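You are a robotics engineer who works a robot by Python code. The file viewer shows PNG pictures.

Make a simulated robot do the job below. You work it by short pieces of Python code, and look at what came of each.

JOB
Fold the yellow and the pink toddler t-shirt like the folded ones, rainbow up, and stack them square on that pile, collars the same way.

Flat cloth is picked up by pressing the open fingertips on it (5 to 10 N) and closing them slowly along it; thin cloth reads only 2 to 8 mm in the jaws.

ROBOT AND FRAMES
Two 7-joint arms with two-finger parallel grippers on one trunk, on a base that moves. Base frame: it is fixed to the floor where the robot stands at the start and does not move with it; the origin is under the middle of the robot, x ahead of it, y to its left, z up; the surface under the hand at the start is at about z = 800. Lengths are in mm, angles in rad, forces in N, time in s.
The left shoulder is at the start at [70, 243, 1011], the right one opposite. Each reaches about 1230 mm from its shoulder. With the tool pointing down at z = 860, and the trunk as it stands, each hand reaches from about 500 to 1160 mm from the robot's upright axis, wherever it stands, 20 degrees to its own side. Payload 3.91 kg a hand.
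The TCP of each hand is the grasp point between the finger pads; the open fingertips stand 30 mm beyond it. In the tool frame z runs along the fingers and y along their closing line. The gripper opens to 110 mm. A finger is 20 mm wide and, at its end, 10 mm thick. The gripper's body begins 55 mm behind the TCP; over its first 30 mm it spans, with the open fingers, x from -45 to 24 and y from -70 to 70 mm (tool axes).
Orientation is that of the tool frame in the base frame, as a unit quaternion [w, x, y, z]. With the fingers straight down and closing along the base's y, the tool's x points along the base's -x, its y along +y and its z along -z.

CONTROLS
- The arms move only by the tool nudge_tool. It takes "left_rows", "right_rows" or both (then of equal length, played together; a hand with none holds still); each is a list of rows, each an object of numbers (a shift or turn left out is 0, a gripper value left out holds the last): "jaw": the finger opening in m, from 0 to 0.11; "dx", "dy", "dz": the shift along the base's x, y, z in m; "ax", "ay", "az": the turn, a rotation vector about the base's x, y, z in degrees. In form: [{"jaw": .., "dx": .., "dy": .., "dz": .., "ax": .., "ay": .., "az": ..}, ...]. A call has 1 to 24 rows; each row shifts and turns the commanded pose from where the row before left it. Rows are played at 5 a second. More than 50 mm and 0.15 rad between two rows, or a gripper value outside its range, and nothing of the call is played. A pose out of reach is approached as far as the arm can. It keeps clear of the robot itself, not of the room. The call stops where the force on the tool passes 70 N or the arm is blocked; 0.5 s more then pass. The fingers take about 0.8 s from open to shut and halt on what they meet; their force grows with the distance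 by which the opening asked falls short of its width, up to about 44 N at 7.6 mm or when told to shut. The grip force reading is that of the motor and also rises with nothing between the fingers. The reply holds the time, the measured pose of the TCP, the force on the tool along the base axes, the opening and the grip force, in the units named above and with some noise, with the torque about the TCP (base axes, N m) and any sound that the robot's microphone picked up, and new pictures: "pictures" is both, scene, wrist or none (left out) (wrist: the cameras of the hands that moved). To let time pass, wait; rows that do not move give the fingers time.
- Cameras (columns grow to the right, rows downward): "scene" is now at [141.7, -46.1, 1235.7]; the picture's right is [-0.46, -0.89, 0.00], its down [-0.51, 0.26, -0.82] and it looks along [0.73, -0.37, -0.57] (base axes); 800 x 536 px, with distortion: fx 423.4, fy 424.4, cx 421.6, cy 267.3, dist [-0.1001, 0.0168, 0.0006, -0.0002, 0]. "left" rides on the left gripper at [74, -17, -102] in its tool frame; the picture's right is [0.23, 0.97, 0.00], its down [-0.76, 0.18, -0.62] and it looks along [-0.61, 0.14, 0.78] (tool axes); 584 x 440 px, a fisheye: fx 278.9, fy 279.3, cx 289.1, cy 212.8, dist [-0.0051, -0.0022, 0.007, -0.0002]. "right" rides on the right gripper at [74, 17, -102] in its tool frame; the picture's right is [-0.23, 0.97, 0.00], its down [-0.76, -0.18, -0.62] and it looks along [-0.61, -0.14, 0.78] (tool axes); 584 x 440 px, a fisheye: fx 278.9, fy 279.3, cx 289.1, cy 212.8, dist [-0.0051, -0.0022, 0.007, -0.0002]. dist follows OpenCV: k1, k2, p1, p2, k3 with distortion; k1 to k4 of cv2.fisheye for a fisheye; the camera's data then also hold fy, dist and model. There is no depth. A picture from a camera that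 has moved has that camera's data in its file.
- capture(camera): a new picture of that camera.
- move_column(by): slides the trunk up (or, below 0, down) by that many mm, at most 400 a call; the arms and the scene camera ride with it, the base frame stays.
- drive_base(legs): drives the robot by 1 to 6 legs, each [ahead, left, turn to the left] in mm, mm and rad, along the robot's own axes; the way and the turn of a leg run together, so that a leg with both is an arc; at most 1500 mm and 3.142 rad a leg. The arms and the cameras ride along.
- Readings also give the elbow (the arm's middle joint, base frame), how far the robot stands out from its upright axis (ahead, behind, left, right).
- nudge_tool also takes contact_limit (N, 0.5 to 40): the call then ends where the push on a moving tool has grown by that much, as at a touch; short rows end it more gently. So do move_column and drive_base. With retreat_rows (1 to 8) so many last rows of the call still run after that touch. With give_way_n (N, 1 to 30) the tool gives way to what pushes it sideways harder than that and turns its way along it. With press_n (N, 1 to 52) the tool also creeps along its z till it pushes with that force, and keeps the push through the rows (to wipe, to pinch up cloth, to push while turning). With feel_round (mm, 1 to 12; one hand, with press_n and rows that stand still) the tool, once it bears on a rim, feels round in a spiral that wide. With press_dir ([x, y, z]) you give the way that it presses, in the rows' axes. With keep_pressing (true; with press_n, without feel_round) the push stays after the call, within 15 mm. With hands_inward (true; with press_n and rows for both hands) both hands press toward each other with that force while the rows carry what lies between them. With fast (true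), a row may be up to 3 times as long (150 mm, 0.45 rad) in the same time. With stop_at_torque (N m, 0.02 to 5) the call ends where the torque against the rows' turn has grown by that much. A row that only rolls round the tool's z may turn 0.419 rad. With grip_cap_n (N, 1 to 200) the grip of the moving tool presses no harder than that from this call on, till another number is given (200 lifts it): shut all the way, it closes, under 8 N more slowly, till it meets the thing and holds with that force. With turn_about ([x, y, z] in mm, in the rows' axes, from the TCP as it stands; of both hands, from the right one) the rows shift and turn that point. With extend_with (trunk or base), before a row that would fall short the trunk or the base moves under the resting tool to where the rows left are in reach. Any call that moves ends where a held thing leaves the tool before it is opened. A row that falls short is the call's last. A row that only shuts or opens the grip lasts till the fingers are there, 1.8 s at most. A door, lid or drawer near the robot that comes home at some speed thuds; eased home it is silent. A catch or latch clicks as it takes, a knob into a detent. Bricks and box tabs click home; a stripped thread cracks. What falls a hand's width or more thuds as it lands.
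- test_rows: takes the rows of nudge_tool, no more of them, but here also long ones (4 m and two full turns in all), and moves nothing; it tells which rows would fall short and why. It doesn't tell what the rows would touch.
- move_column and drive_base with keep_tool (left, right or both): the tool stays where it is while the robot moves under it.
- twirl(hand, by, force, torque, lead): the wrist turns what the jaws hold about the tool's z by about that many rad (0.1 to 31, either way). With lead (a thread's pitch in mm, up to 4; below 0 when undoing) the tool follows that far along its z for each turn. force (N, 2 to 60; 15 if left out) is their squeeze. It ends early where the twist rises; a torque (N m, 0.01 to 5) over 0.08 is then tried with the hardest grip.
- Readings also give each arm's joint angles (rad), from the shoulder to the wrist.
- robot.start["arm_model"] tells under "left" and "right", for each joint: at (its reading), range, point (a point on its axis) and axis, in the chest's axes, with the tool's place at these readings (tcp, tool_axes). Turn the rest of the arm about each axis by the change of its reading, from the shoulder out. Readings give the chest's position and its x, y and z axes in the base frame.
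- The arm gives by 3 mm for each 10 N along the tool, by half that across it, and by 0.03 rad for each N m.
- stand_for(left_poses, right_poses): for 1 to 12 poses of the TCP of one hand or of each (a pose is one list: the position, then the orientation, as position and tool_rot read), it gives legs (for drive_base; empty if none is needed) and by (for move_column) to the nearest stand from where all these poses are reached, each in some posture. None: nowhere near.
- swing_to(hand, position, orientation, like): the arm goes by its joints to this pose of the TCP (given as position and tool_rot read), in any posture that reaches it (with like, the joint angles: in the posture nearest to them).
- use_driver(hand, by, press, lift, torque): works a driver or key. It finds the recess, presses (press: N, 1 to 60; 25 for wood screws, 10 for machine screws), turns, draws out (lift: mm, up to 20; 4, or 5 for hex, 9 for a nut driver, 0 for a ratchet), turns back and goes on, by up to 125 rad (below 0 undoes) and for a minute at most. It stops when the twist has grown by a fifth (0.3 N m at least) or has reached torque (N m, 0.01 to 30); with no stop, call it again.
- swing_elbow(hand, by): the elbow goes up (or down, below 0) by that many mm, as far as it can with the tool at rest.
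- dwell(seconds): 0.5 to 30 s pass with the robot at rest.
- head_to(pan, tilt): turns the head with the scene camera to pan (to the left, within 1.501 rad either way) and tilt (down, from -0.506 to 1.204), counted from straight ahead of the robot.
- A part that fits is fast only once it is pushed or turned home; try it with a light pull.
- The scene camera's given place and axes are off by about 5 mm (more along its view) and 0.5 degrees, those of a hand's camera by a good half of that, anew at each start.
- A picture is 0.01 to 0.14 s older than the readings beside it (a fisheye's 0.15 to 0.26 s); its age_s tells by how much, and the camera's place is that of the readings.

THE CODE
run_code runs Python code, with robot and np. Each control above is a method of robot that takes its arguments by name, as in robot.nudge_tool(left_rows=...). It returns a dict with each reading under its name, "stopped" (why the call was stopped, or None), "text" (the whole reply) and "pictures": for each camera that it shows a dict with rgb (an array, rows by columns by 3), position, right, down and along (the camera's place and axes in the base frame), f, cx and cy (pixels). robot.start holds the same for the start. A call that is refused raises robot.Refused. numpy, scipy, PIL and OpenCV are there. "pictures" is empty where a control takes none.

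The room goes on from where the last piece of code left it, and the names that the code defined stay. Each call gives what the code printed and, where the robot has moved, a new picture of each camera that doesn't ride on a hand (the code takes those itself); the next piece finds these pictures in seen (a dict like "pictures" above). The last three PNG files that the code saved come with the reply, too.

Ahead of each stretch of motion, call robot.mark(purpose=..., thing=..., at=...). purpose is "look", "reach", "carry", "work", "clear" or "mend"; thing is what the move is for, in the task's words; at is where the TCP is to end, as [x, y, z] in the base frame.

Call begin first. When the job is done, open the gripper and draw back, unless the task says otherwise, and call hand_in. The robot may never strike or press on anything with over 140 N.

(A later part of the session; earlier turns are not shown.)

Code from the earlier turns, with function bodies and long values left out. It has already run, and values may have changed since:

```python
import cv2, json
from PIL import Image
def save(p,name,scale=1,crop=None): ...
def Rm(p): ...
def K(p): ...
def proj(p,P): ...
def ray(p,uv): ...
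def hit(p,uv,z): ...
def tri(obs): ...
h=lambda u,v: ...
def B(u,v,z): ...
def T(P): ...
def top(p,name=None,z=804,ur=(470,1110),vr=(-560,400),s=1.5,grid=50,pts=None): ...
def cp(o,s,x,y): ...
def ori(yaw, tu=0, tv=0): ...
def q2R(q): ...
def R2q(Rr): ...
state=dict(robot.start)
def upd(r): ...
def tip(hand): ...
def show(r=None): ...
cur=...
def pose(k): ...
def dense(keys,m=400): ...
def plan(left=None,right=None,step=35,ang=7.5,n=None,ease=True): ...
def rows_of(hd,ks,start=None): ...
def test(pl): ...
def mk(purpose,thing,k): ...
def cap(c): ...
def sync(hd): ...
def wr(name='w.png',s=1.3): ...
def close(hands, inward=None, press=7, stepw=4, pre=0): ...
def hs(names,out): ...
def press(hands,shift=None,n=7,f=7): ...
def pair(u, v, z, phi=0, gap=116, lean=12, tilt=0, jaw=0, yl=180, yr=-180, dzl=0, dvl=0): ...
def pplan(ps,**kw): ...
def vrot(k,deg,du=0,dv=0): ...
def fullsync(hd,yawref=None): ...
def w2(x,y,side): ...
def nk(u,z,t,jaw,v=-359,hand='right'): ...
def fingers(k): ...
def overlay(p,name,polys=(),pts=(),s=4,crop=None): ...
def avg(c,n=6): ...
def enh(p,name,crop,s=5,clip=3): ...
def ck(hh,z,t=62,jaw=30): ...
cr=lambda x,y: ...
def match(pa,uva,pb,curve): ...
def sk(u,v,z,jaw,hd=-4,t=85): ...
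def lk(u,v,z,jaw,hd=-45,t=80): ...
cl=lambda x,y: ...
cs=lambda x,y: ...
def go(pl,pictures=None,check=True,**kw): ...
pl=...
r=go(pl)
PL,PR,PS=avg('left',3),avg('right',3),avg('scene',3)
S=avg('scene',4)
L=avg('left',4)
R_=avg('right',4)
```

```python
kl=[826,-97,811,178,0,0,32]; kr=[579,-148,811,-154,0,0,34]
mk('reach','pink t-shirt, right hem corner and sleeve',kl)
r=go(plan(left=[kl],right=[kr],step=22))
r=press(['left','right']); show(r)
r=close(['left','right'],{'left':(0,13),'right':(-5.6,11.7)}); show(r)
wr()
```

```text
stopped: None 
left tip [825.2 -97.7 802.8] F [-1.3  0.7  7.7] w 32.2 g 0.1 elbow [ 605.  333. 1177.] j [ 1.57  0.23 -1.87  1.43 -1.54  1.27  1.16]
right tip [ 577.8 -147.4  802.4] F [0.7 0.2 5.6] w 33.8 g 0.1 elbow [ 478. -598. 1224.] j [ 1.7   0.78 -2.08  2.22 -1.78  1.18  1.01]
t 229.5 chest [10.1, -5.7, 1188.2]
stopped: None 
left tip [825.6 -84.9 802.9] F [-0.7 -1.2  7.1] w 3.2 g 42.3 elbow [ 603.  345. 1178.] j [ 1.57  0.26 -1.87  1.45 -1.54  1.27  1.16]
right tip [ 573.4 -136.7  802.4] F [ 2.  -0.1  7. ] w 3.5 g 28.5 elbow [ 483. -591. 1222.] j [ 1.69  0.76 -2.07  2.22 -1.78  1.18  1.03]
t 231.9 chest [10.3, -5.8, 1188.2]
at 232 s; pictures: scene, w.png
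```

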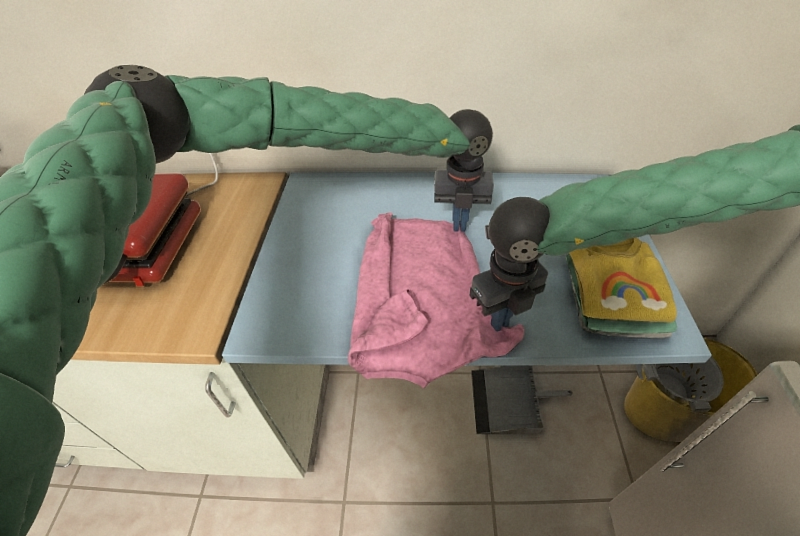

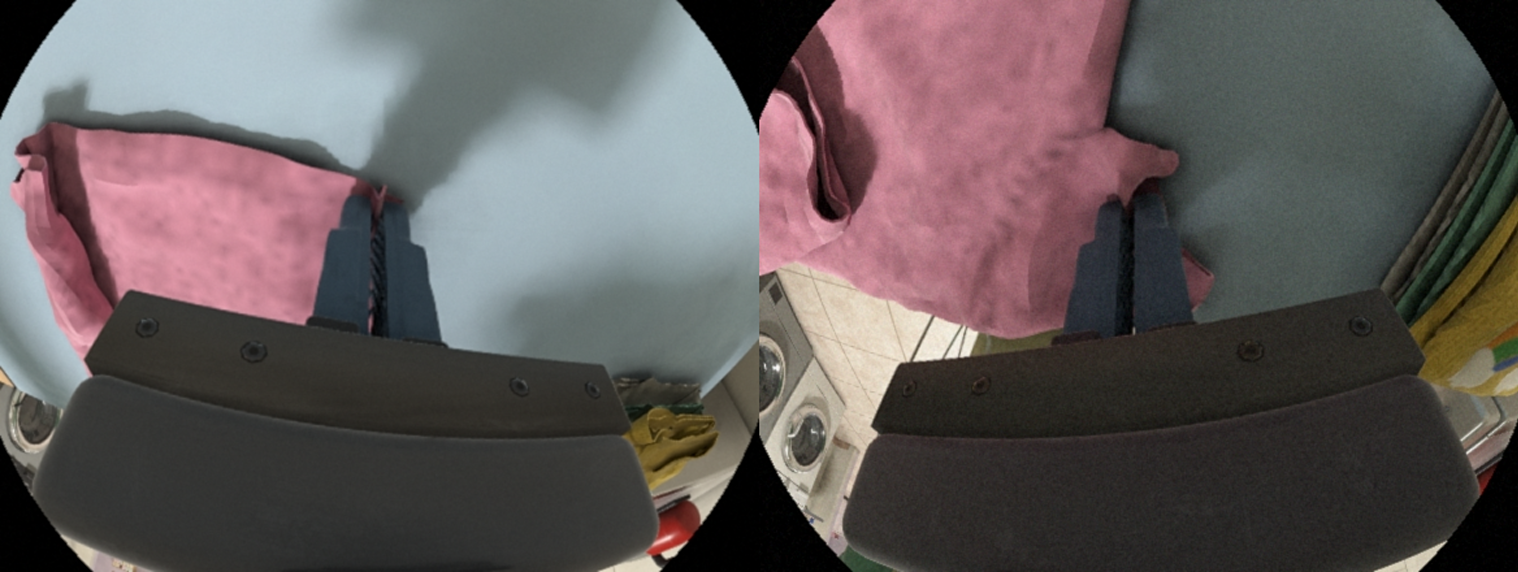

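```python
KL=[[826,-81,819,178,0,-8,0],[826,-58,835,178,0,-22,0],[826,-38,829,178,0,-34,0],[826,-27,819,178,0,-40,0]]
KR=[[574,-120,846,-165,-2,-8,0],[576,-50,881,-183,-9,-20,0],[578,10,862,-200,-16,-29,0],[578,41,832,-211,-21,-34,0]]
pl=plan(left=KL,right=KR,step=20,ang=6)
print(len(pl['left'])); print(test(pl))
mk('work','pink t-shirt, fold right side in',KR[-1])
r=go(pl); show(r)
wr()
S=avg('scene',3); save(S,'s.png',3,crop=(300,130,600,410))
```

```text
14
14 rows; every row is in reach
{'stopped': None, 'text': 'every row is in reach', 'every row is in reach': '', 'pictures': {}}
stopped: None 
left tip [825.1 -26.1 816.8] F [0.1 0.1 1.4] w 3.0 g 42.0 elbow [ 525.  514. 1075.] j [ 1.33  0.59 -1.59  1.59 -1.32  0.86  0.78]
right tip [577.5  41.5 829. ] F [ 0.7  0.6 -0.4] w 3.2 g 28.1 elbow [ 608. -278. 1244.] j [ 1.7   0.13 -2.08  1.76 -1.18  1.68  2.05]
t 235.9 chest [13.5, -2.0, 1188.4]
at 236 s; pictures: scene, w.png, s.png
```

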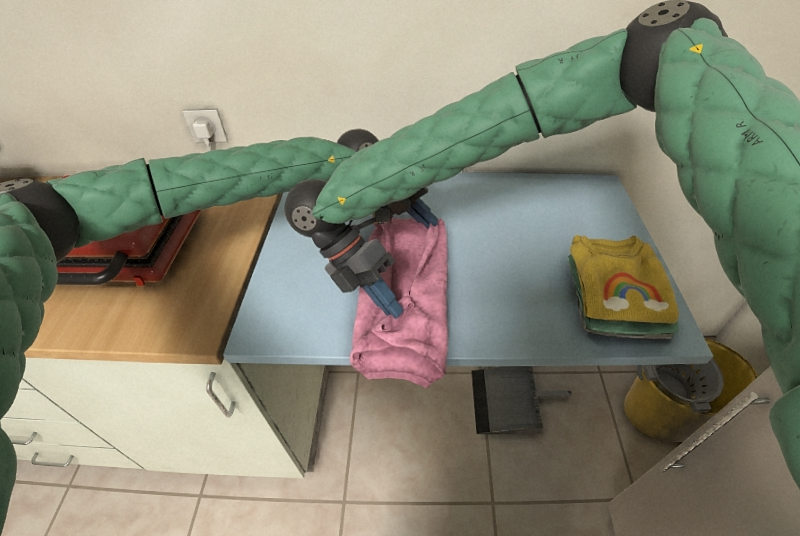

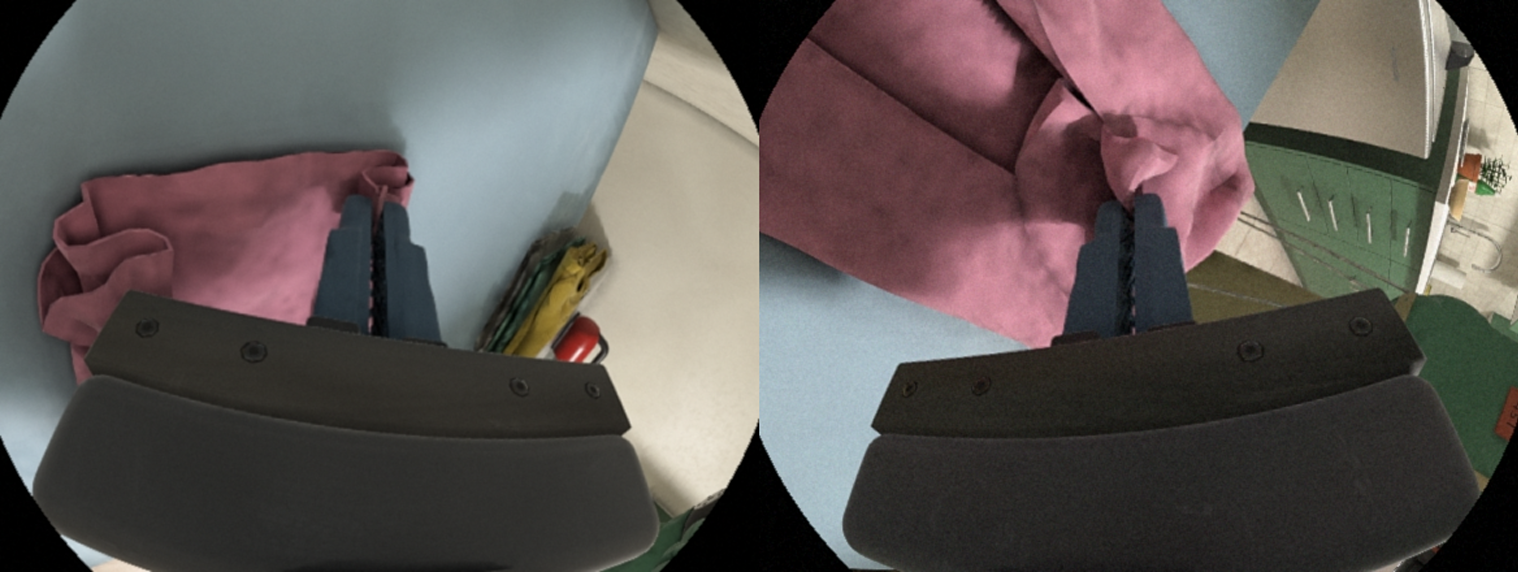

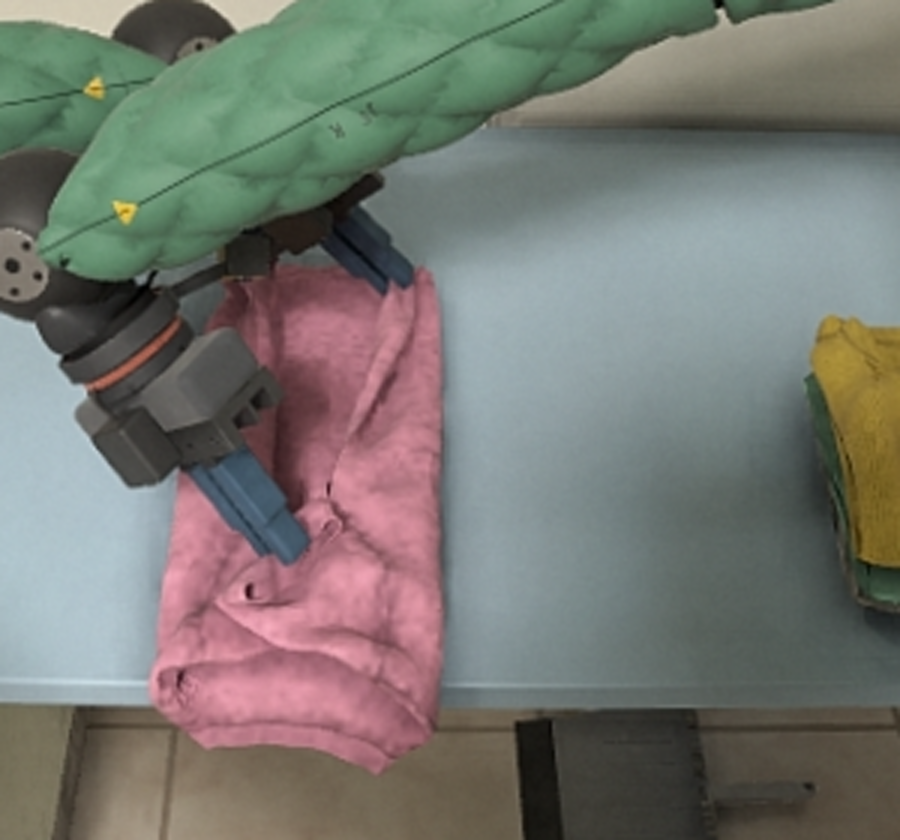

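```python
top(S,'t.png',z=808,ur=(430,900),vr=(-140,200),s=2.2,grid=20,pts=[tip('left'),tip('right')])
L=avg('left',3)
top(L,'tl.png',z=808,ur=(700,900),vr=(-120,160),s=3,grid=20,pts=[tip('left')])
```

```text
at 236 s; pictures: t.png, tl.png
```

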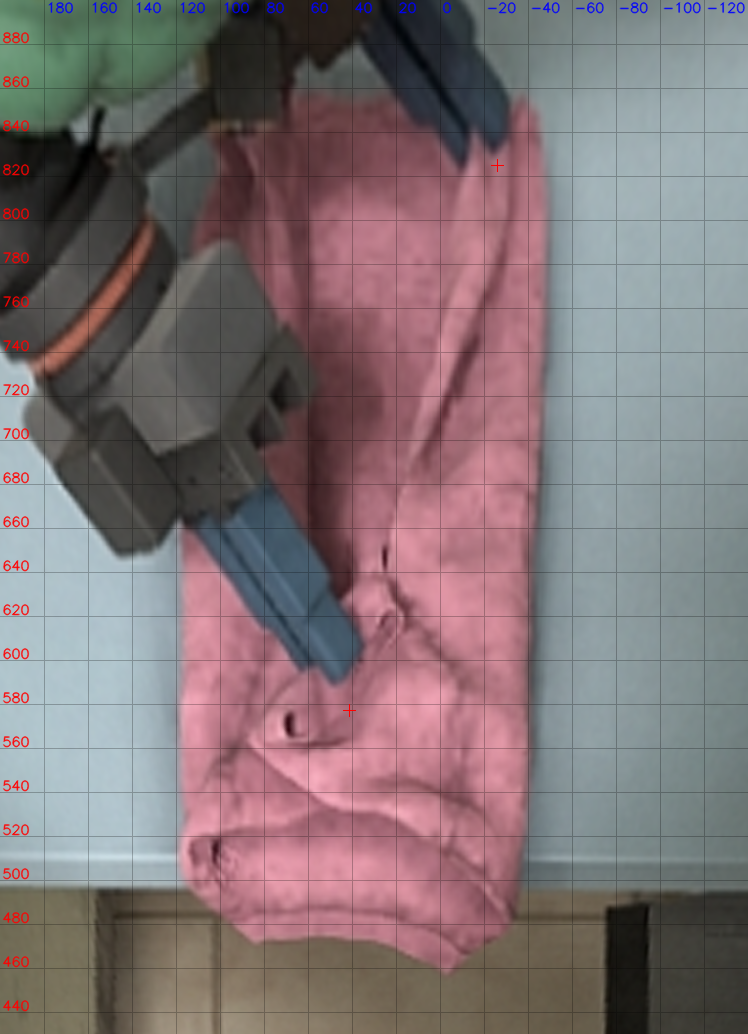

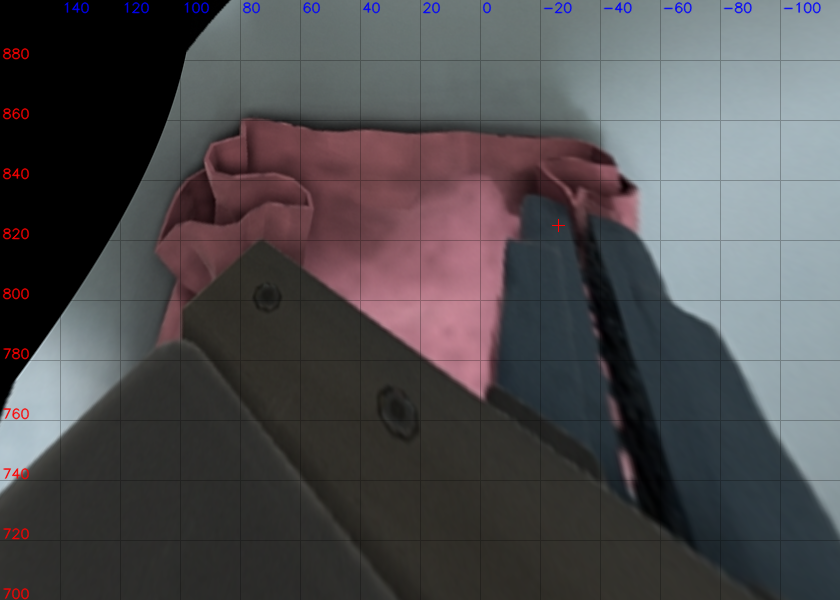

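```python
print({k:v for k,v in state.items() if k not in ('pictures','text')})
am=robot.start['arm_model']
import pprint; pprint.pprint(am)
```

```text
{'stopped': None, 'clock': 235.9, 'left_position': [774.6, -284.6, 839.8], 'left_tool_rot': [0.338, 0.923, -0.177, -0.055], 'left_force': [0.1, 0.1, 1.4], 'left_wrist_torque': [0.15, -0.05, 0.0], 'left_grip_width': 3.0, 'left_grasp_force': 42.0, 'left_joint angles': [1.326, 0.592, -1.587, 1.593, -1.321, 0.86, 0.778], 'left_elbow': [668.0, 307.0, 1075.0], 'right_position': [572.6, -143.3, 851.9], 'right_tool_rot': [0.31, 0.85, -0.4, -0.147], 'right_force': [0.8, 0.3, -0.4], 'right_wrist_torque': [-0.02, 0.11, 0.02], 'right_grip_width': 3.2, 'right_grasp_force': 28.1, 'right_joint angles': [1.705, 0.126, -2.075, 1.758, -1.183, 1.681, 2.054], 'right_elbow': [479.0, -467.0, 1243.9], 'trunk travel left (down, up)': [-636.0, 304.0], 'robot x, y, heading': [-2.5, -0.4, -0.344], 'stands out': [930.0, 270.0, 600.0, 360.0], 'chest position': [13.5, -2.0, 1188.4], 'chest axes': [[0.9413, -0.3374, -0.0111], [0.3374, 0.9413, -0.0019], [0.011, -0.002, 0.9999]], 'head pan, tilt': [0.002, 0.798], 'arm_model': {'left': {'at': [1.98322, 0.39095, -1.62036, 1.5228, -1.19956, 1.68983, -1.99456], 'range': [[-1.15192, 2.96706], [-0.40143, 2.56563], [-2.56563, 2.56563], [0.03491, 2.51327], [-2.86234, 2.86234], [-2.00713, 2.00713], [-3.00197, 3.00197]], 'point': [[61.6, 159.6, 0.7], [61.6, 246.2, 0.4], [198.5, 308.2, 61.4], [531.7, 418.7, 208.0], [627.4, 290.2, 242.8], [765.8, -16.5, 287.4], [766.6, -16.9, 232.4]], 'axis': [[0.0, -1.0, 0.0037], [-0.4084, 0.0034, 0.9128], [-0.844, -0.3824, -0.3762], [0.3907, 0.0424, -0.9195], [-0.4076, 0.9036, -0.1315], [0.9109, 0.4125, 0.0115], [-0.0158, 0.0069, 0.9999]], 'slides': [False, False, False, False,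 False, False, False], 'tcp': [768.8, -17.9, 97.4], 'tool_axes': [[-0.9999, -0.0014, -0.0158], [-0.0013, 1.0, -0.0069], [0.0158, -0.0069, -0.9999]]}, 'right': {'at': [2.68659, 1.39434, -2.29616, 2.0073, -1.26257, 1.83923, -2.55499], 'range': [[-1.15192, 2.96706], [-0.40143, 2.56563], [-2.56563, 2.56563], [0.03491, 2.51327], [-2.86234, 2.86234], [-2.00713, 2.00713], [-3.00197, 3.00197]], 'point': [[61.6, -152.2, 1.8], [61.6, -238.8, 2.1], [73.9, -398.4, 28.4], [136.6, -766.0, 103.7], [281.1, -711.3, 158.7], [552.2, -529.3, 251.6], [553.0, -529.7, 196.6]], 'axis': [[0.0, -1.0, 0.0037], [0.9018, -0.0016, -0.4321], [0.0758, -0.9839, 0.1619], [-0.3927, 0.1198, 0.9118], [0.7985, 0.5362, 0.2734], [-0.5539, 0.8325, -0.0151], [0.0156, -0.0078, -0.9998]], 'slides': [False, False, False, False, False, False, False], 'tcp': [555.1, -530.8, 61.6], 'tool_axes': [[-0.9999, -0.0005, -0.0156], [-0.0004, 1.0, -0.0078], [0.0156, -0.0078, -0.9998]]}}, "left joints allow a turn about the tool's z of": [3.665, -3.142], "right joints allow a turn about the tool's z of": [1.222, -5.061], 'left_mean force': [-0.98, -1.0, 6.94], 'right_mean force': [1.7, -1.2, 7.25], 'left hand out of reach, approached as far as the arm can': 'row 2 (row 2: joint 5 at its end (1 is at the shoulder); short by 9.0 mm and 0.017 rad)', 'the right forearm leant on something, up to 6 N': '', 'the right forearm leant on something, up to 14 N': '', 'the right forearm leant on something, up to 12 N': ''}
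{'left': {'at': [1.98322,
                 0.39095,
                 -1.62036,
                 1.5228,
                 -1.19956,
                 1.68983,
                 -1.99456],
          'axis': [[0.0, -1.0, 0.0037],
                   [-0.4084, 0.0034, 0.9128],
                   [-0.844, -0.3824, -0.3762],
                   [0.3907, 0.0424, -0.9195],
                   [-0.4076, 0.9036, -0.1315],
                   [0.9109, 0.4125, 0.0115],
                   [-0.0158, 0.0069, 0.9999]],
          'point': [[61.6, 159.6, 0.7],
                    [61.6, 246.2, 0.4],
                    [198.5, 308.2, 61.4],
                    [531.7, 418.7, 208.0],
                    [627.4, 290.2, 242.8],
                    [765.8, -16.5, 287.4],
                    [766.6, -16.9, 232.4]],
          'range': [[-1.15192, 2.96706],
                    [-0.40143, 2.56563],
                    [-2.56563, 2.56563],
                    [0.03491, 2.51327],
                    [-2.86234, 2.86234],
                    [-2.00713, 2.00713],
                    [-3.00197, 3.00197]],
          'slides': [False, False, False, False, False, False, False],
          'tcp': [768.8, -17.9, 97.4],
          'tool_axes': [[-0.9999, -0.0014, -0.0158],
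                        [-0.0013, 1.0, -0.0069],
                        [0.0158, -0.0069, -0.9999]]},
 'right': {'at': [2.68659,
                  1.39434,
                  -2.29616,
                  2.0073,
                  -1.26257,
                  1.83923,
                  -2.55499],
           'axis': [[0.0, -1.0, 0.0037],
                    [0.9018, -0.0016, -0.4321],
                    [0.0758, -0.9839, 0.1619],
                    [-0.3927, 0.1198, 0.9118],
                    [0.7985, 0.5362, 0.2734],
                    [-0.5539, 0.8325, -0.0151],
                    [0.0156, -0.0078, -0.9998]],
           'point': [[61.6, -152.2, 1.8],
                     [61.6, -238.8, 2.1],
                     [73.9, -398.4, 28.4],
                     [136.6, -766.0, 103.7],
                     [281.1, -711.3, 158.7],
                     [552.2, -529.3, 251.6],
                     [553.0, -529.7, 196.6]],
           'range': [[-1.15192, 2.96706],
                     [-0.40143, 2.56563],
                     [-2.56563, 2.56563],
                     [0.03491, 2.51327],
                     [-2.86234, 2.86234],
                     [-2.00713, 2.00713],
                     [-3.00197, 3.00197]],
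           'slides': [False, False, False, False, False, False, False],
           'tcp': [555.1, -530.8, 61.6],
           'tool_axes': [[-0.9999, -0.0005, -0.0156],
                         [-0.0004, 1.0, -0.0078],
                         [0.0156, -0.0078, -0.9998]]}}
at 236 s; pictures: none, as the robot has not moved
```

```python
print(r['text'])
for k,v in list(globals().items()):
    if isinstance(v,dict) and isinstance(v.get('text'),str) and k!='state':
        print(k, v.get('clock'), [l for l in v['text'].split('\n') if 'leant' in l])
print(list(state.keys()))
```

```text
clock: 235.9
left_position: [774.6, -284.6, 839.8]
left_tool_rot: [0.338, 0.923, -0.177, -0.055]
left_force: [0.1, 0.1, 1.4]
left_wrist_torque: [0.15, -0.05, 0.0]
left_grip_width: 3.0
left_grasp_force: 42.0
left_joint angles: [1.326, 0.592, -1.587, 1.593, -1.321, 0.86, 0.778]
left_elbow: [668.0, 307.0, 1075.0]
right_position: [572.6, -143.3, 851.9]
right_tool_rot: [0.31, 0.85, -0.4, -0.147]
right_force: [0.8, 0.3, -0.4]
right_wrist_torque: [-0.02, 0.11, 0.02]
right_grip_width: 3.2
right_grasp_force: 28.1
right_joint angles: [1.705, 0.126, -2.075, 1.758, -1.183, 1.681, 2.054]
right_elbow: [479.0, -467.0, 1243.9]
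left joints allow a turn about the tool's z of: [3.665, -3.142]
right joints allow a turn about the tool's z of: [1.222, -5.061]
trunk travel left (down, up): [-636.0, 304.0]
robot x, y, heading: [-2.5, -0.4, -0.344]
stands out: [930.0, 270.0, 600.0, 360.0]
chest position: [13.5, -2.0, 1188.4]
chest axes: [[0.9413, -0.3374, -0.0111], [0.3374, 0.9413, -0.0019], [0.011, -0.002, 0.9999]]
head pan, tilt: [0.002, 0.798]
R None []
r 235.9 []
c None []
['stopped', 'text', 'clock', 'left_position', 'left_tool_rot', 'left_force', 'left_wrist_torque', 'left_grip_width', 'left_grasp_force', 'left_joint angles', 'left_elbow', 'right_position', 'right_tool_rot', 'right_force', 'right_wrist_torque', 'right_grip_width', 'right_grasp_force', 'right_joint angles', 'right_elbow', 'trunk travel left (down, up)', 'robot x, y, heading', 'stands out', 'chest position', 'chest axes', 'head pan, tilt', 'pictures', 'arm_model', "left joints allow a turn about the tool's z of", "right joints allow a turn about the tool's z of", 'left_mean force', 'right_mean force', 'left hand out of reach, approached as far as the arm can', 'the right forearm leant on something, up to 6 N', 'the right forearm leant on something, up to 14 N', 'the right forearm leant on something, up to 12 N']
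at 236 s; pictures: none, as the robot has not moved
```

```python
KNOWN={'stopped','text','clock','pictures','arm_model','trunk travel left (down, up)','robot x, y, heading','stands out','chest position','chest axes','head pan, tilt'}
for hd in ('left','right'):
    KNOWN|={hd+s for s in ('_position','_tool_rot','_force','_wrist_torque','_grip_width','_grasp_force','_joint angles','_elbow','_mean force')}|{hd+" joints allow a turn about the tool's z of"}
LOG=[]
def upd(r):
    LOG.append(r['text'])
    for k,v in r.items():
        if k not in ('pictures',): state[k]=v
        if k not in KNOWN: print('!! NOTE at',r.get('clock'),':',k,v)
    return r
def tseq(ps):
    t=robot.test_rows(left_rows=rows_of('left',[p[0] for p in ps]),right_rows=rows_of('right',[p[1] for p in ps]))['text']; print(t)
PH=88
seq=[[[826,10,850,185,0,-35,24],[595,70,870,-205,-18,-30,24]],
     [[830,70,900,225,0,-20,38],[700,0,920,-150,-5,-5,38]],
     pair(835,28,870,PH,114,12,0,38),
     pair(835,28,805,PH,114,12,0,38),
     pair(760,31,920,PH,114,12,-15,0),
     pair(660,34,950,PH,114,12,-28,0),
     pair(560,36,900,PH,114,12,-38,0),
     pair(500,38,830,PH,114,12,-45,0),
     pair(495,38,800,PH,114,12,-50,50),
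     pair(520,38,880,PH,114,12,-35,0),
     pair(600,38,1000,PH,114,12,-10,0),
     pair(560,-160,1040,PH,114,12,0,0),
     pair(545,-354,1030,87.3,114,12,0,0),
     pair(660,-358,980,87.3,114,12,22,0),
     pair(725,-361,890,87.3,114,12,40,0),
     pair(770,-361,930,87.3,114,12,40,24)]
for i in (4,8,9,len(seq)): print(i); tseq(seq[:i])
```

```text
4
every row is in reach
8
left hand would fall short: row 7, 8 (row 7: joint 4, 7 at its end (1 is at the shoulder); short by 3.0 mm and 0.0 rad; the last pose is in reach with the trunk moved by 100.0 mm; with extend_with the robot looks for a place from which the rows are in reach)
right hand would fall short: row 8 (row 8: joint 4 at its end (1 is at the shoulder); short by 35.0 mm and 0.052 rad; the last pose is in reach with the trunk moved by 50.0 mm; with extend_with the robot looks for a place from which the rows are in reach)
9
left hand would fall short: row 7, 8, 9 (row 7: joint 4, 7 at its end (1 is at the shoulder); short by 3.0 mm and 0.0 rad; the last pose is in reach with the trunk moved by 50.0 mm; with extend_with the robot looks for a place from which the rows are in reach)
right hand would fall short: row 8, 9 (row 8: joint 4 at its end (1 is at the shoulder); short by 35.0 mm and 0.052 rad; another posture of the arm reaches the last pose; with extend_with the robot looks for a place from which the rows are in reach)
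16
left hand would fall short: row 7, 8, 9, 10, 12, 13, 14 (row 7: joint 4, 7 at its end (1 is at the shoulder); short by 3.0 mm and 0.0 rad; another posture of the arm reaches the last pose; with extend_with the robot looks for a place from which the rows are in reach)
right hand would fall short: row 8, 9, 10 (row 8: joint 4 at its end (1 is at the shoulder); short by 35.0 mm and 0.052 rad; another posture of the arm reaches the last pose; with extend_with the robot looks for a place from which the rows are in reach)
at 236 s; pictures: scene
```

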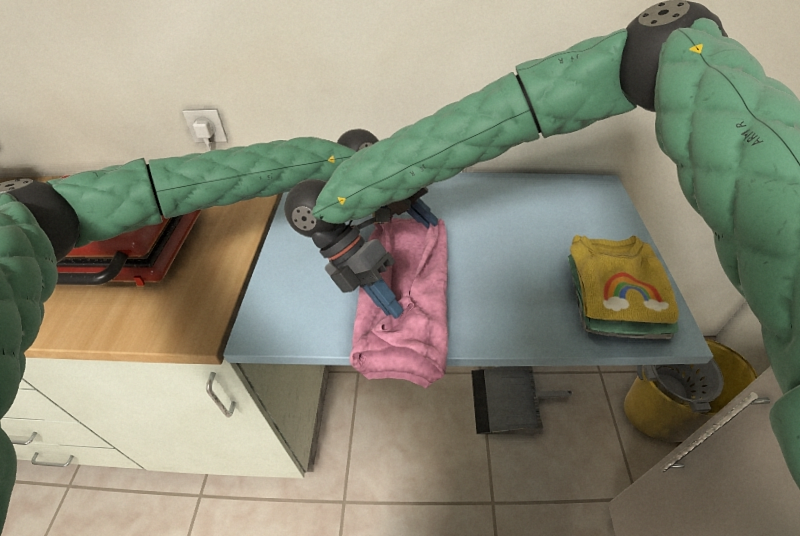

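```python
def mkseq(yl=180,lean=12,ts=-50):
    ym=(178+yl+88)/2
    P=lambda u,v,z,t,j,ph=88: pair(u,v,z,ph,114,lean,t,j,yl=yl)
    return [[[826,10,850,178+(ym-178)*.2,0,-35,24],[595,70,870,-205,-18,-30,24]],
     [[830,70,900,ym,0,-20,38],[700,0,920,-150,-5,-5,38]],
     P(835,28,870,0,38),P(835,28,805,0,38),P(760,31,920,-15,0),P(660,34,950,-28,0),P(560,36,900,-38,0),P(500,38,830,-45,0),
     P(495,38,800,ts,50),P(520,38,880,-35,0),P(600,38,1000,-10,0),P(600,-160,1040,0,0),P(560,-354,1030,8,0,87.3),P(660,-358,980,25,0,87.3),P(725,-361,890,42,0,87.3),P(770,-361,930,42,24,87.3)]
def offs(seq,du,dv,dz):
    return [[[k[0]+du,k[1]+dv,k[2]+dz]+list(k[3:]) for k in p] for p in seq]
import re
def tq(ps):
    t=robot.test_rows(left_rows=rows_of('left',[p[0] for p in ps]),right_rows=rows_of('right',[p[1] for p in ps]))['text']
    return ' | '.join(l.split('; the last')[0].split('; another')[0] for l in t.split('\n'))
for yl in (180,0):
  for o in [(0,0,-120),(80,0,0),(80,0,-80),(80,120,-60),(120,150,0),(0,150,-120)]:
    print(yl,o,tq(offs(mkseq(yl,12 if yl else 15),*o)))
```

```text
180 (0, 0, -120) left hand would fall short: row 8, 9, 10 (row 8: joint 5, 7 at its end (1 is at the shoulder); short by 82.0 mm and 0.105 rad | right hand would fall short: row 8, 9, 10 (row 8: joint 3, 5 at its end (1 is at the shoulder); short by 61.0 mm and 0.07 rad
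180 (80, 0, 0) left hand would fall short: row 9, 16 (row 9: joint 5, 7 at its end (1 is at the shoulder); short by 33.0 mm and 0.087 rad; no clear posture reaches the last pose from here; it does with the base 71.0 mm ahead and -71.0 to the left; it does with the tool turned by [-0.349, -0.244, 0.314] rad about the base axes; with extend_with the robot looks for a place from which the rows are in reach) | right hand would fall short: row 9 (row 9: joint 3, 5 at its end (1 is at the shoulder); short by 12.0 mm and 0.035 rad
180 (80, 0, -80) left hand would fall short: row 8, 9, 10, 16 (row 8: joint 5, 7 at its end (1 is at the shoulder); short by 36.0 mm and 0.052 rad; no clear posture reaches the last pose from here; it does with the base 71.0 mm ahead and -71.0 to the left and the trunk moved by -150.0; with extend_with the robot looks for a place from which the rows are in reach) | right hand would fall short: row 8, 9, 10 (row 8: joint 5 at its end (1 is at the shoulder); short by 30.0 mm and 0.035 rad
180 (80, 120, -60) every row is in reach
180 (120, 150, 0) right hand would fall short: row 1 (row 1: the arm would meet the other arm; short by 17.0 mm and 0.017 rad
180 (0, 150, -120) every row is in reach
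0 (0, 0, -120) left hand would fall short: row 8, 9, 10 (row 8: joint 5 at its end (1 is at the shoulder); short by 83.0 mm and 0.105 rad | right hand would fall short: row 8, 9, 10 (row 8: joint 5 at its end (1 is at the shoulder); short by 85.0 mm and 0.105 rad
0 (80, 0, 0) left hand would fall short: row 9, 16 (row 9: joint 5 at its end (1 is at the shoulder); short by 33.0 mm and 0.087 rad; no clear posture reaches the last pose from here; it does with the base 100.0 mm ahead and 0.0 to the left and the trunk moved by -150.0; with extend_with the robot looks for a place from which the rows are in reach) | right hand would fall short: row 9 (row 9: joint 5 at its end (1 is at the shoulder); short by 33.0 mm and 0.087 rad
0 (80, 0, -80) left hand would fall short: row 8, 9, 10, 16 (row 8: joint 5 at its end (1 is at the shoulder); short by 40.0 mm and 0.052 rad; no clear posture reaches the last pose from here; it does with the base 71.0 mm ahead and -71.0 to the left and the trunk moved by -150.0; with extend_with the robot looks for a place from which the rows are in reach) | right hand would fall short: row 8, 9, 10 (row 8: joint 5 at its end (1 is at the shoulder); short by 42.0 mm and 0.052 rad
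0 (80, 120, -60) every row is in reach
0 (120, 150, 0) right hand would fall short: row 1 (row 1: the arm would meet the other arm; short by 17.0 mm and 0.017 rad
0 (0, 150, -120) every row is in reach
at 236 s; pictures: scene
```

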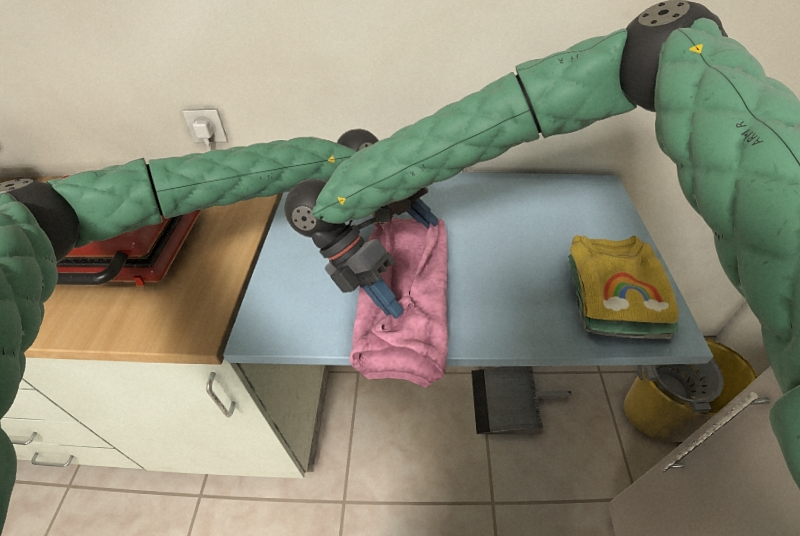

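```python
def mkseq2(yl=180,lean=12,ts=-58,tl=52):
    ym=(178+yl+88)/2
    P=lambda u,v,z,t,j,ph=88: pair(u,v,z,ph,114,lean,t,j,yl=yl)
    return [[[826,10,850,178+(ym-178)*.2,0,-35,24],[595,70,870,-205,-18,-30,24]],
     [[830,70,900,ym,0,-20,38],[700,0,920,-150,-5,-5,38]],
     P(835,28,870,0,38),P(835,28,805,0,38),P(760,31,920,-15,0),P(660,34,950,-28,0),P(570,36,900,-40,0),P(525,38,835,-48,0),
     P(485,38,830,ts,60),P(510,38,805,ts,60),P(530,38,880,-40,0),P(600,38,1000,-10,0),P(600,-160,1040,0,0),P(550,-354,1040,8,0,87.3),P(650,-358,985,28,0,87.3),P(710,-361,890,tl,0,87.3),P(765,-361,915,tl,24,87.3)]
def tq2(seq,o):
    ps=offs(seq,*o); ps=[seq[0],seq[1],seq[2]]+ps[2:]
    t=tq(ps); return re.sub(r' \(1 is at the shoulder\)| hand would fall short','',t)
for o in [(0,150,0),(0,150,-120),(40,150,0),(40,150,-80),(80,150,0),(80,150,-80),(120,150,0),(120,150,-80),(80,200,0),(40,200,-60),(120,200,0),(80,100,0),(120,100,0),(120,200,60),(160,200,0)]:
    print(o,tq2(mkseq2(),o)[:260])
```

```text
(0, 150, 0) left: row 8, 9, 10, 11, 12, 13 (row 8: joint 4, 7 at its end; short by 8.0 mm and 0.017 rad
(0, 150, -120) left: row 15 (row 15: joint 6, 7 at its end; short by 38.0 mm and 0.035 rad
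(40, 150, 0) left: row 10, 12 (row 10: joint 4 at its end; short by 35.0 mm and 0.14 rad
(40, 150, -80) left: row 15 (row 15: joint 6, 7 at its end; short by 22.0 mm and 0.017 rad
(80, 150, 0) every row is in reach
(80, 150, -80) every row is in reach
(120, 150, 0) left: row 18 (row 18: joint 6 at its end; short by 29.0 mm and 0.0 rad; no clear posture reaches the last pose from here; it does with the base 100.0 mm ahead and 0.0 to the left; with extend_with the robot looks for a place from which the rows are in reach)
(120, 150, -80) left: row 18 (row 18: joint 6 at its end; short by 45.0 mm and 0.0 rad; no clear posture reaches the last pose from here; it does with the base 100.0 mm ahead and 0.0 to the left and the trunk moved by -150.0; with extend_with the robot looks for a place from 
(80, 200, 0) every row is in reach
(40, 200, -60) left: row 15 (row 15: joint 6, 7 at its end; short by 26.0 mm and 0.017 rad
(120, 200, 0) left: row 18 (row 18: joint 3, 6 at its end; short by 11.0 mm and 0.0 rad; no clear posture reaches the last pose from here; it does with the base 100.0 mm ahead and 0.0 to the left; it does with the tool turned by [-0.122, -0.506, 0.07] rad about the base axe
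(80, 100, 0) left: row 10, 11, 15 (row 10: joint 5, 7 at its end; short by 45.0 mm and 0.192 rad
(120, 100, 0) left: row 10, 11, 18 (row 10: joint 5 at its end; short by 19.0 mm and 0.07 rad; no clear posture reaches the last pose from here; it does with the base 200.0 mm ahead and 0.0 to the left; with extend_with the robot looks for a place from which the rows are in
(120, 200, 60) left: row 18 (row 18: joint 3, 6 at its end; short by 11.0 mm and 0.0 rad; no clear posture reaches the last pose from here; it does with the base 100.0 mm ahead and 0.0 to the left; it does with the tool turned by [-0.122, -0.506, 0.07] rad about the base axe
(160, 200, 0) left: row 18 (row 18: joint 6 at its end; short by 58.0 mm and 0.0 rad; no clear posture reaches the last pose from here; it does with the base 200.0 mm ahead and 0.0 to the left; with extend_with the robot looks for a place from which the rows are in reach) |
at 236 s; pictures: scene
```

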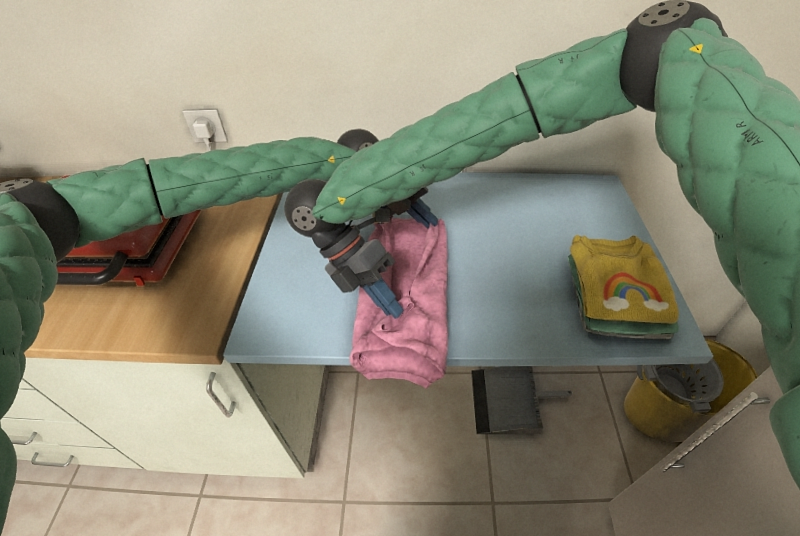

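```python
H=pair(832,26,868,88,140,12,0,38)
oL=[826,-35,826,178,0,-40,24]; oR=[574,34,839,-211,-21,-34,24]
c0={h:cur[h].copy() for h in cur}
cur['left']=np.array(oL,float); cur['right']=np.array(oR,float)
KL=[[826,-2,836,180,0,-38,24],[828,50,868,205,0,-26,32],[832,90,886,245,0,-15,38],H[0]]
KR=[[592,62,857,-209,-20,-32,24],[620,52,905,-185,-12,-18,32],[740,-22,905,-130,-3,3,38],H[1]]
p2=plan(left=KL,right=KR,step=32,ang=7.5)
cur.update(c0)
mid=lambda a,b,j:np.r_[(np.array(a[:6])+np.array(b[:6]))/2,j]
pl={'left':np.vstack([mid(c0['left'],oL,24),oL,oL,p2['left']]),'right':np.vstack([mid(c0['right'],oR,24),oR,oR,p2['right']])}
print(len(pl['left'])); test(pl)
mk('clear','pink t-shirt, let go of the right side',KR[0])
r=go({h:pl[h][:7] for h in pl})
mk('reach','pink t-shirt, hem corners',H[0])
r=go({h:pl[h][7:] for h in pl}); show(r)
wr()
S=avg('scene',3); top(S,'t.png',z=808,ur=(430,900),vr=(-140,200),s=2.2,grid=20,pts=[tip('left'),tip('right')])
```

```text
23
23 rows; every row is in reach
stopped: None 
left tip [833.7  96.7 864.9] F [-0.3  0.1  0.8] w 36.6 g 0.0 elbow [ 530.  529. 1212.] j [ 1.64  0.62 -1.86  1.64 -1.4   1.14  2.49]
right tip [829.8 -43.1 864.1] F [ 0.7  0.2 -0.2] w 36.3 g 0.0 elbow [ 545. -503. 1178.] j [ 1.56  0.57 -1.74  1.63 -1.5   1.2  -0.49]
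t 242.9 chest [13.3, -3.8, 1188.1]
at 243 s; pictures: scene, w.png, t.png
```

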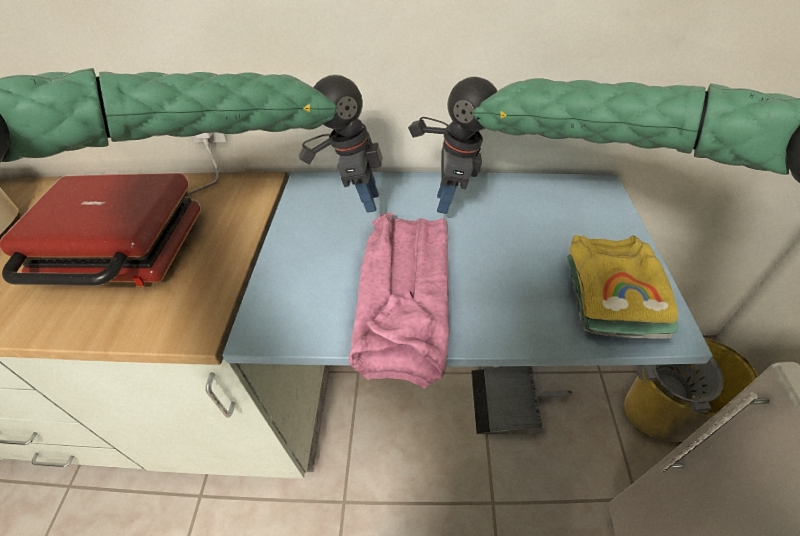

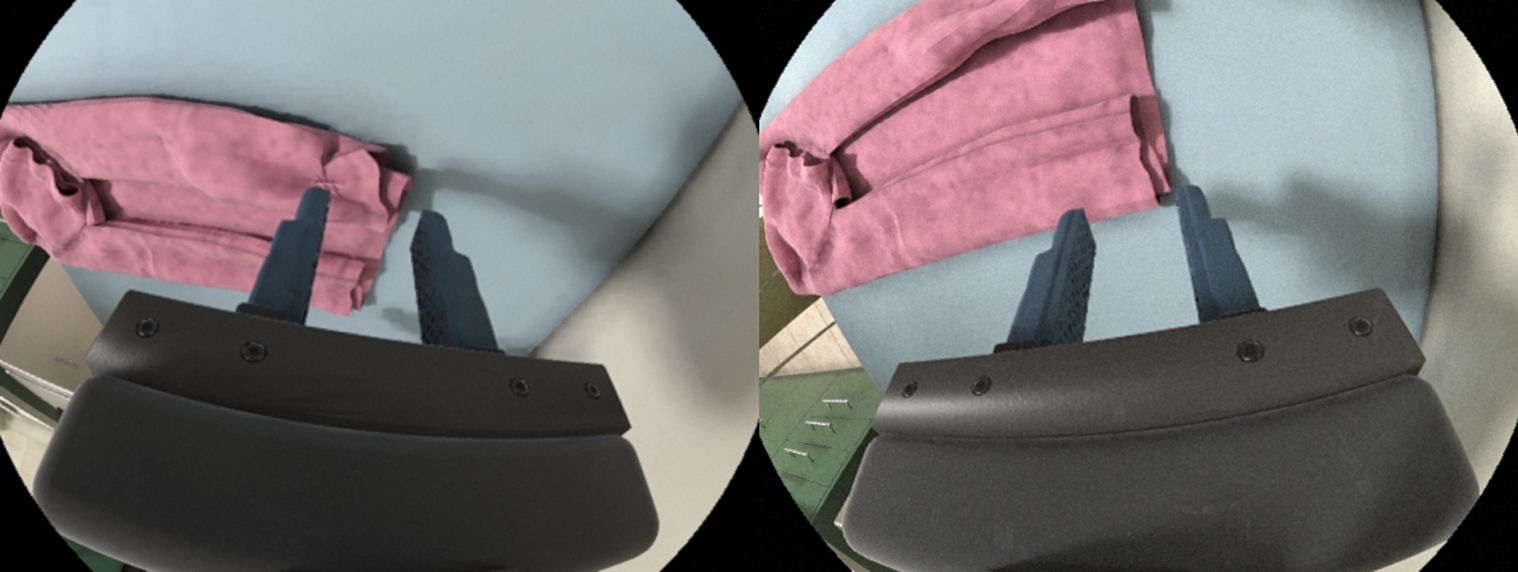

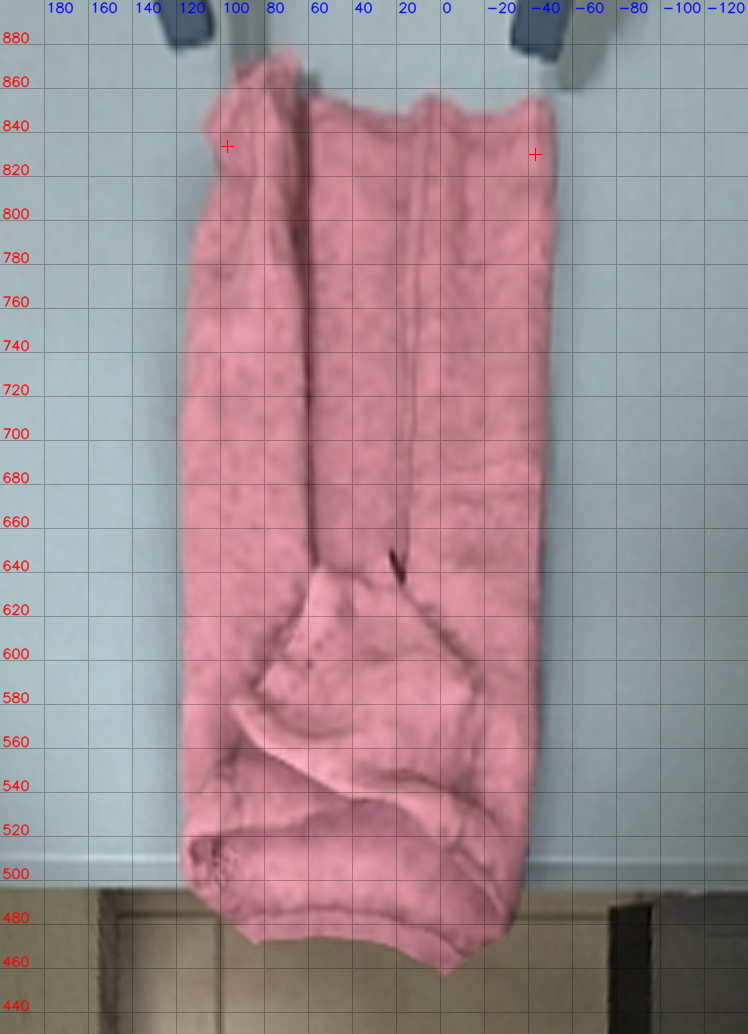

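```python
L=avg('left',5); R_=avg('right',5)
a=cv2.resize(L['rgb'][60:260,150:350],None,fx=4,fy=4,interpolation=cv2.INTER_CUBIC)
b=cv2.resize(R_['rgb'][0:200,150:350],None,fx=4,fy=4,interpolation=cv2.INTER_CUBIC)
save(np.hstack([a,b]),'w.png')
top(L,'tl.png',z=805,ur=(700,900),vr=(-80,150),s=3,grid=20,pts=[tip('left'),tip('right')])
top(R_,'tr.png',z=805,ur=(700,900),vr=(-80,150),s=3,grid=20,pts=[tip('left'),tip('right')])
Image.fromarray(np.hstack([np.array(Image.open('tl.png')),np.array(Image.open('tr.png'))])).save('t.png')
save(np.hstack([a,b]),'w.png')
save(S,'s.png',6,crop=(345,190,465,290))
print(T(np.array(L['position'])),T(np.array(R_['position'])))
```

```text
[820.2195954  197.23626777 978.6       ] [8.49114944e+02 2.47083293e-01 1.00930000e+03]
at 243 s; pictures: t.png, w.png, s.png
```

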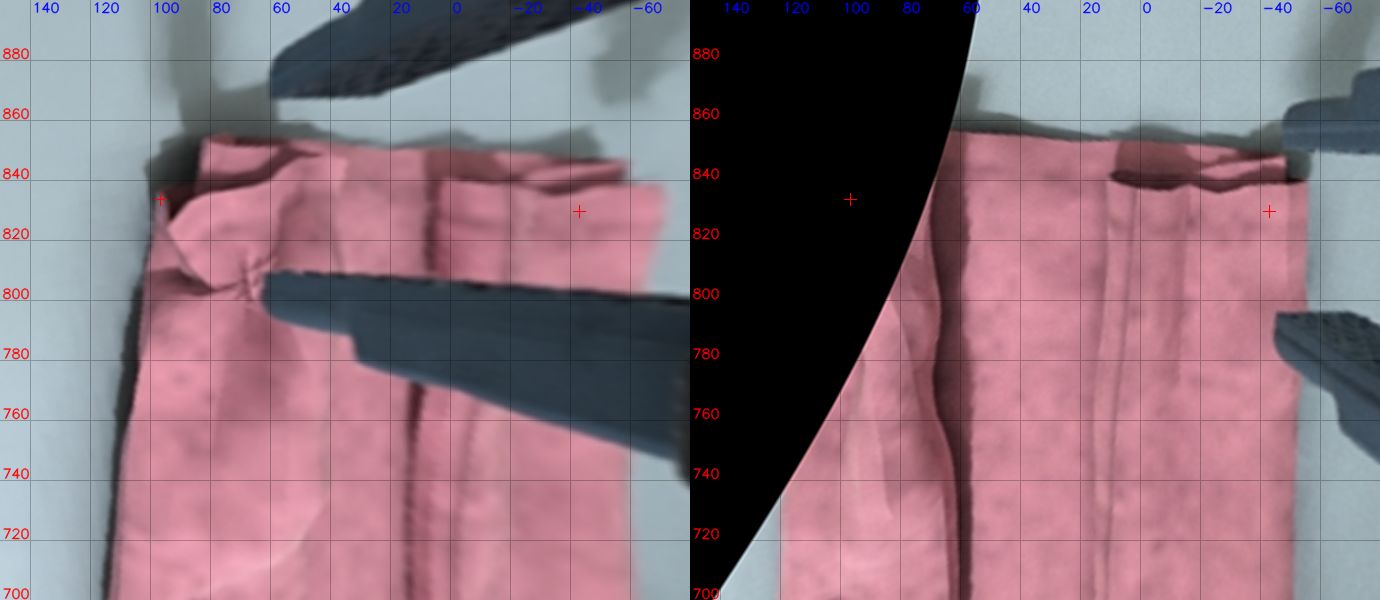

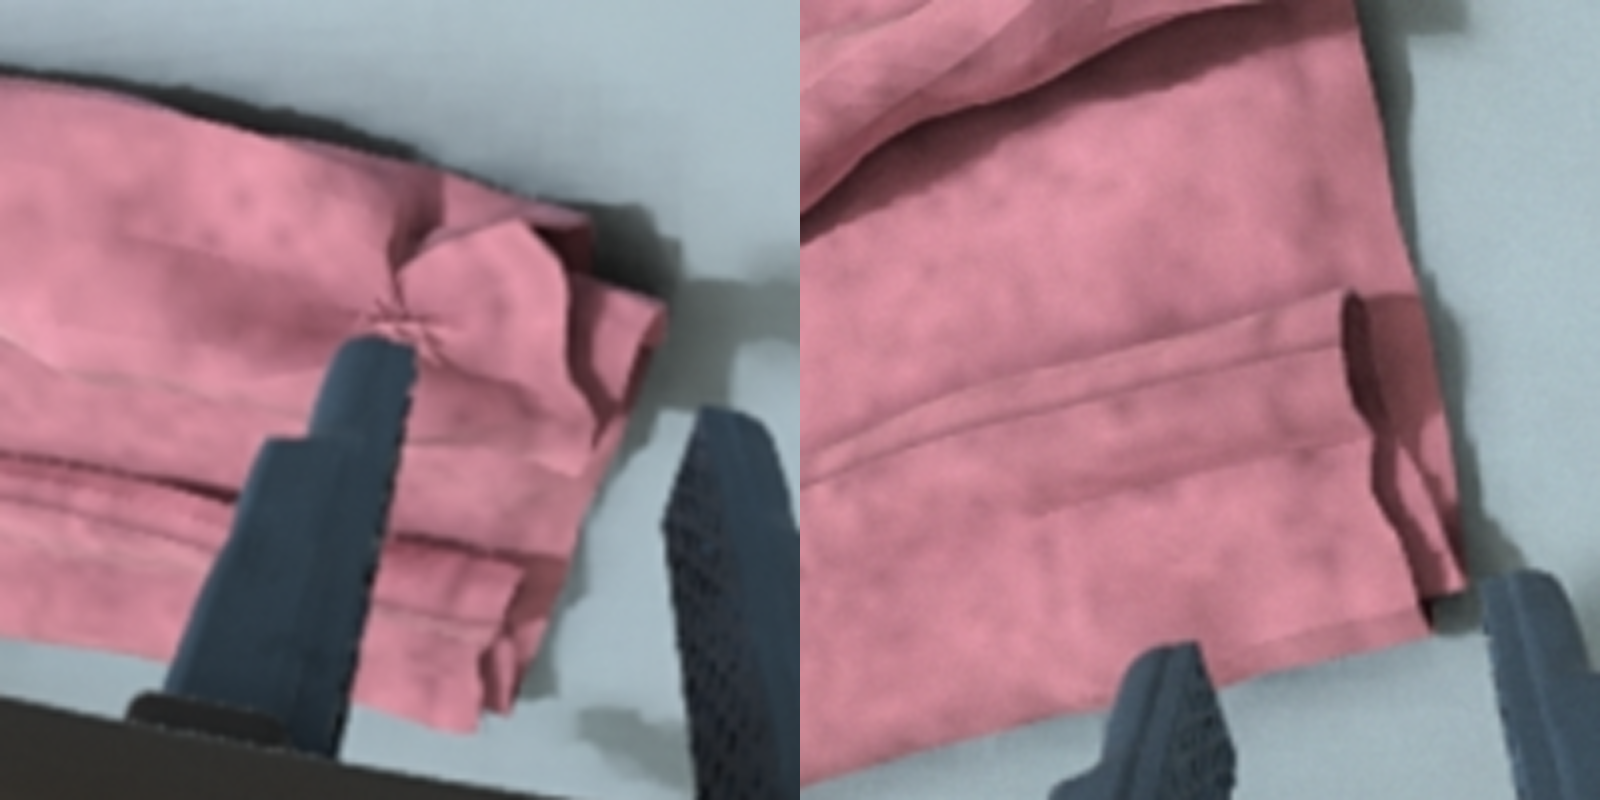

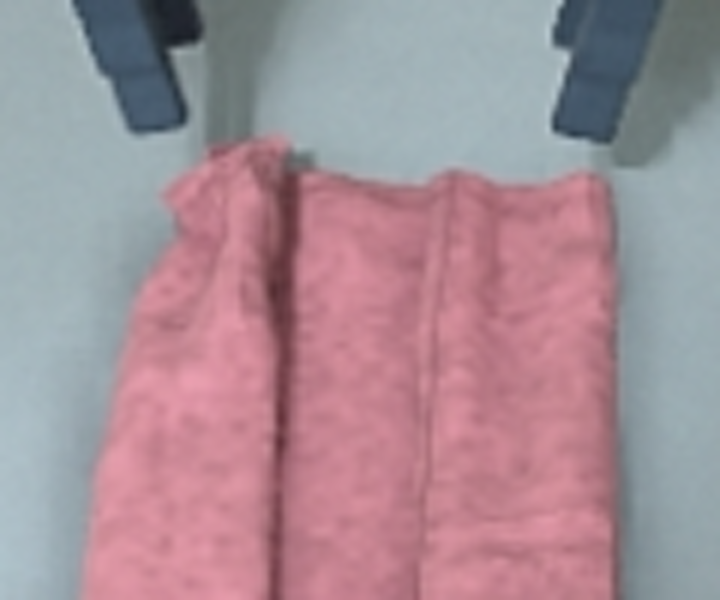

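```python
mk('reach','pink t-shirt, hem corners (stand between shirt and pile)',cur['left'])
r=upd(robot.drive_base(legs=[[-80,-175,0]],keep_tool='both')); show(r)
print(r['robot x, y, heading'], T(np.r_[r['robot x, y, heading'][:2],0]), r['stands out'])
L2=avg('left',4); R2=avg('right',4)
top(L2,'tl.png',z=805,ur=(700,900),vr=(-80,150),s=3,grid=20,pts=[tip('left'),tip('right')])
top(R2,'tr.png',z=805,ur=(700,900),vr=(-80,150),s=3,grid=20,pts=[tip('left'),tip('right')])
Image.fromarray(np.hstack([np.array(Image.open('tl.png')),np.array(Image.open('tr.png'))])).save('t.png')
S=avg('scene',3); top(S,'t2.png',z=805,ur=(430,900),vr=(-500,200),s=2,grid=20,pts=[tip('left'),tip('right')])
Image.open('t.png').save('t3.png')
print(T(np.array(S['position'])))
```

```text
stopped: None 
left tip [834.5  99.2 865.2] F [-0.3  0.3  0.9] w 36.6 g 0.1 elbow [ 413.  409. 1199.] j [ 1.61  0.74 -1.83  1.41 -1.32  1.22  2.14]
right tip [830.8 -40.2 864.5] F [ 0.5  0.3 -0.2] w 36.3 g 0.0 elbow [ 527. -492. 1164.] j [ 1.53  0.21 -1.7   1.24 -1.47  1.23 -0.53]
t 247.7 chest [-118.0, -138.1, 1189.2]
[-134.2, -136.5, -0.344] [ -80.33184434 -173.74891305    0.        ] [980.0, 270.0, 680.0, 400.0]
[  71.17055679 -169.10645123 1396.8       ]
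at 248 s; pictures: scene, t.png, t2.png, t3.png
```

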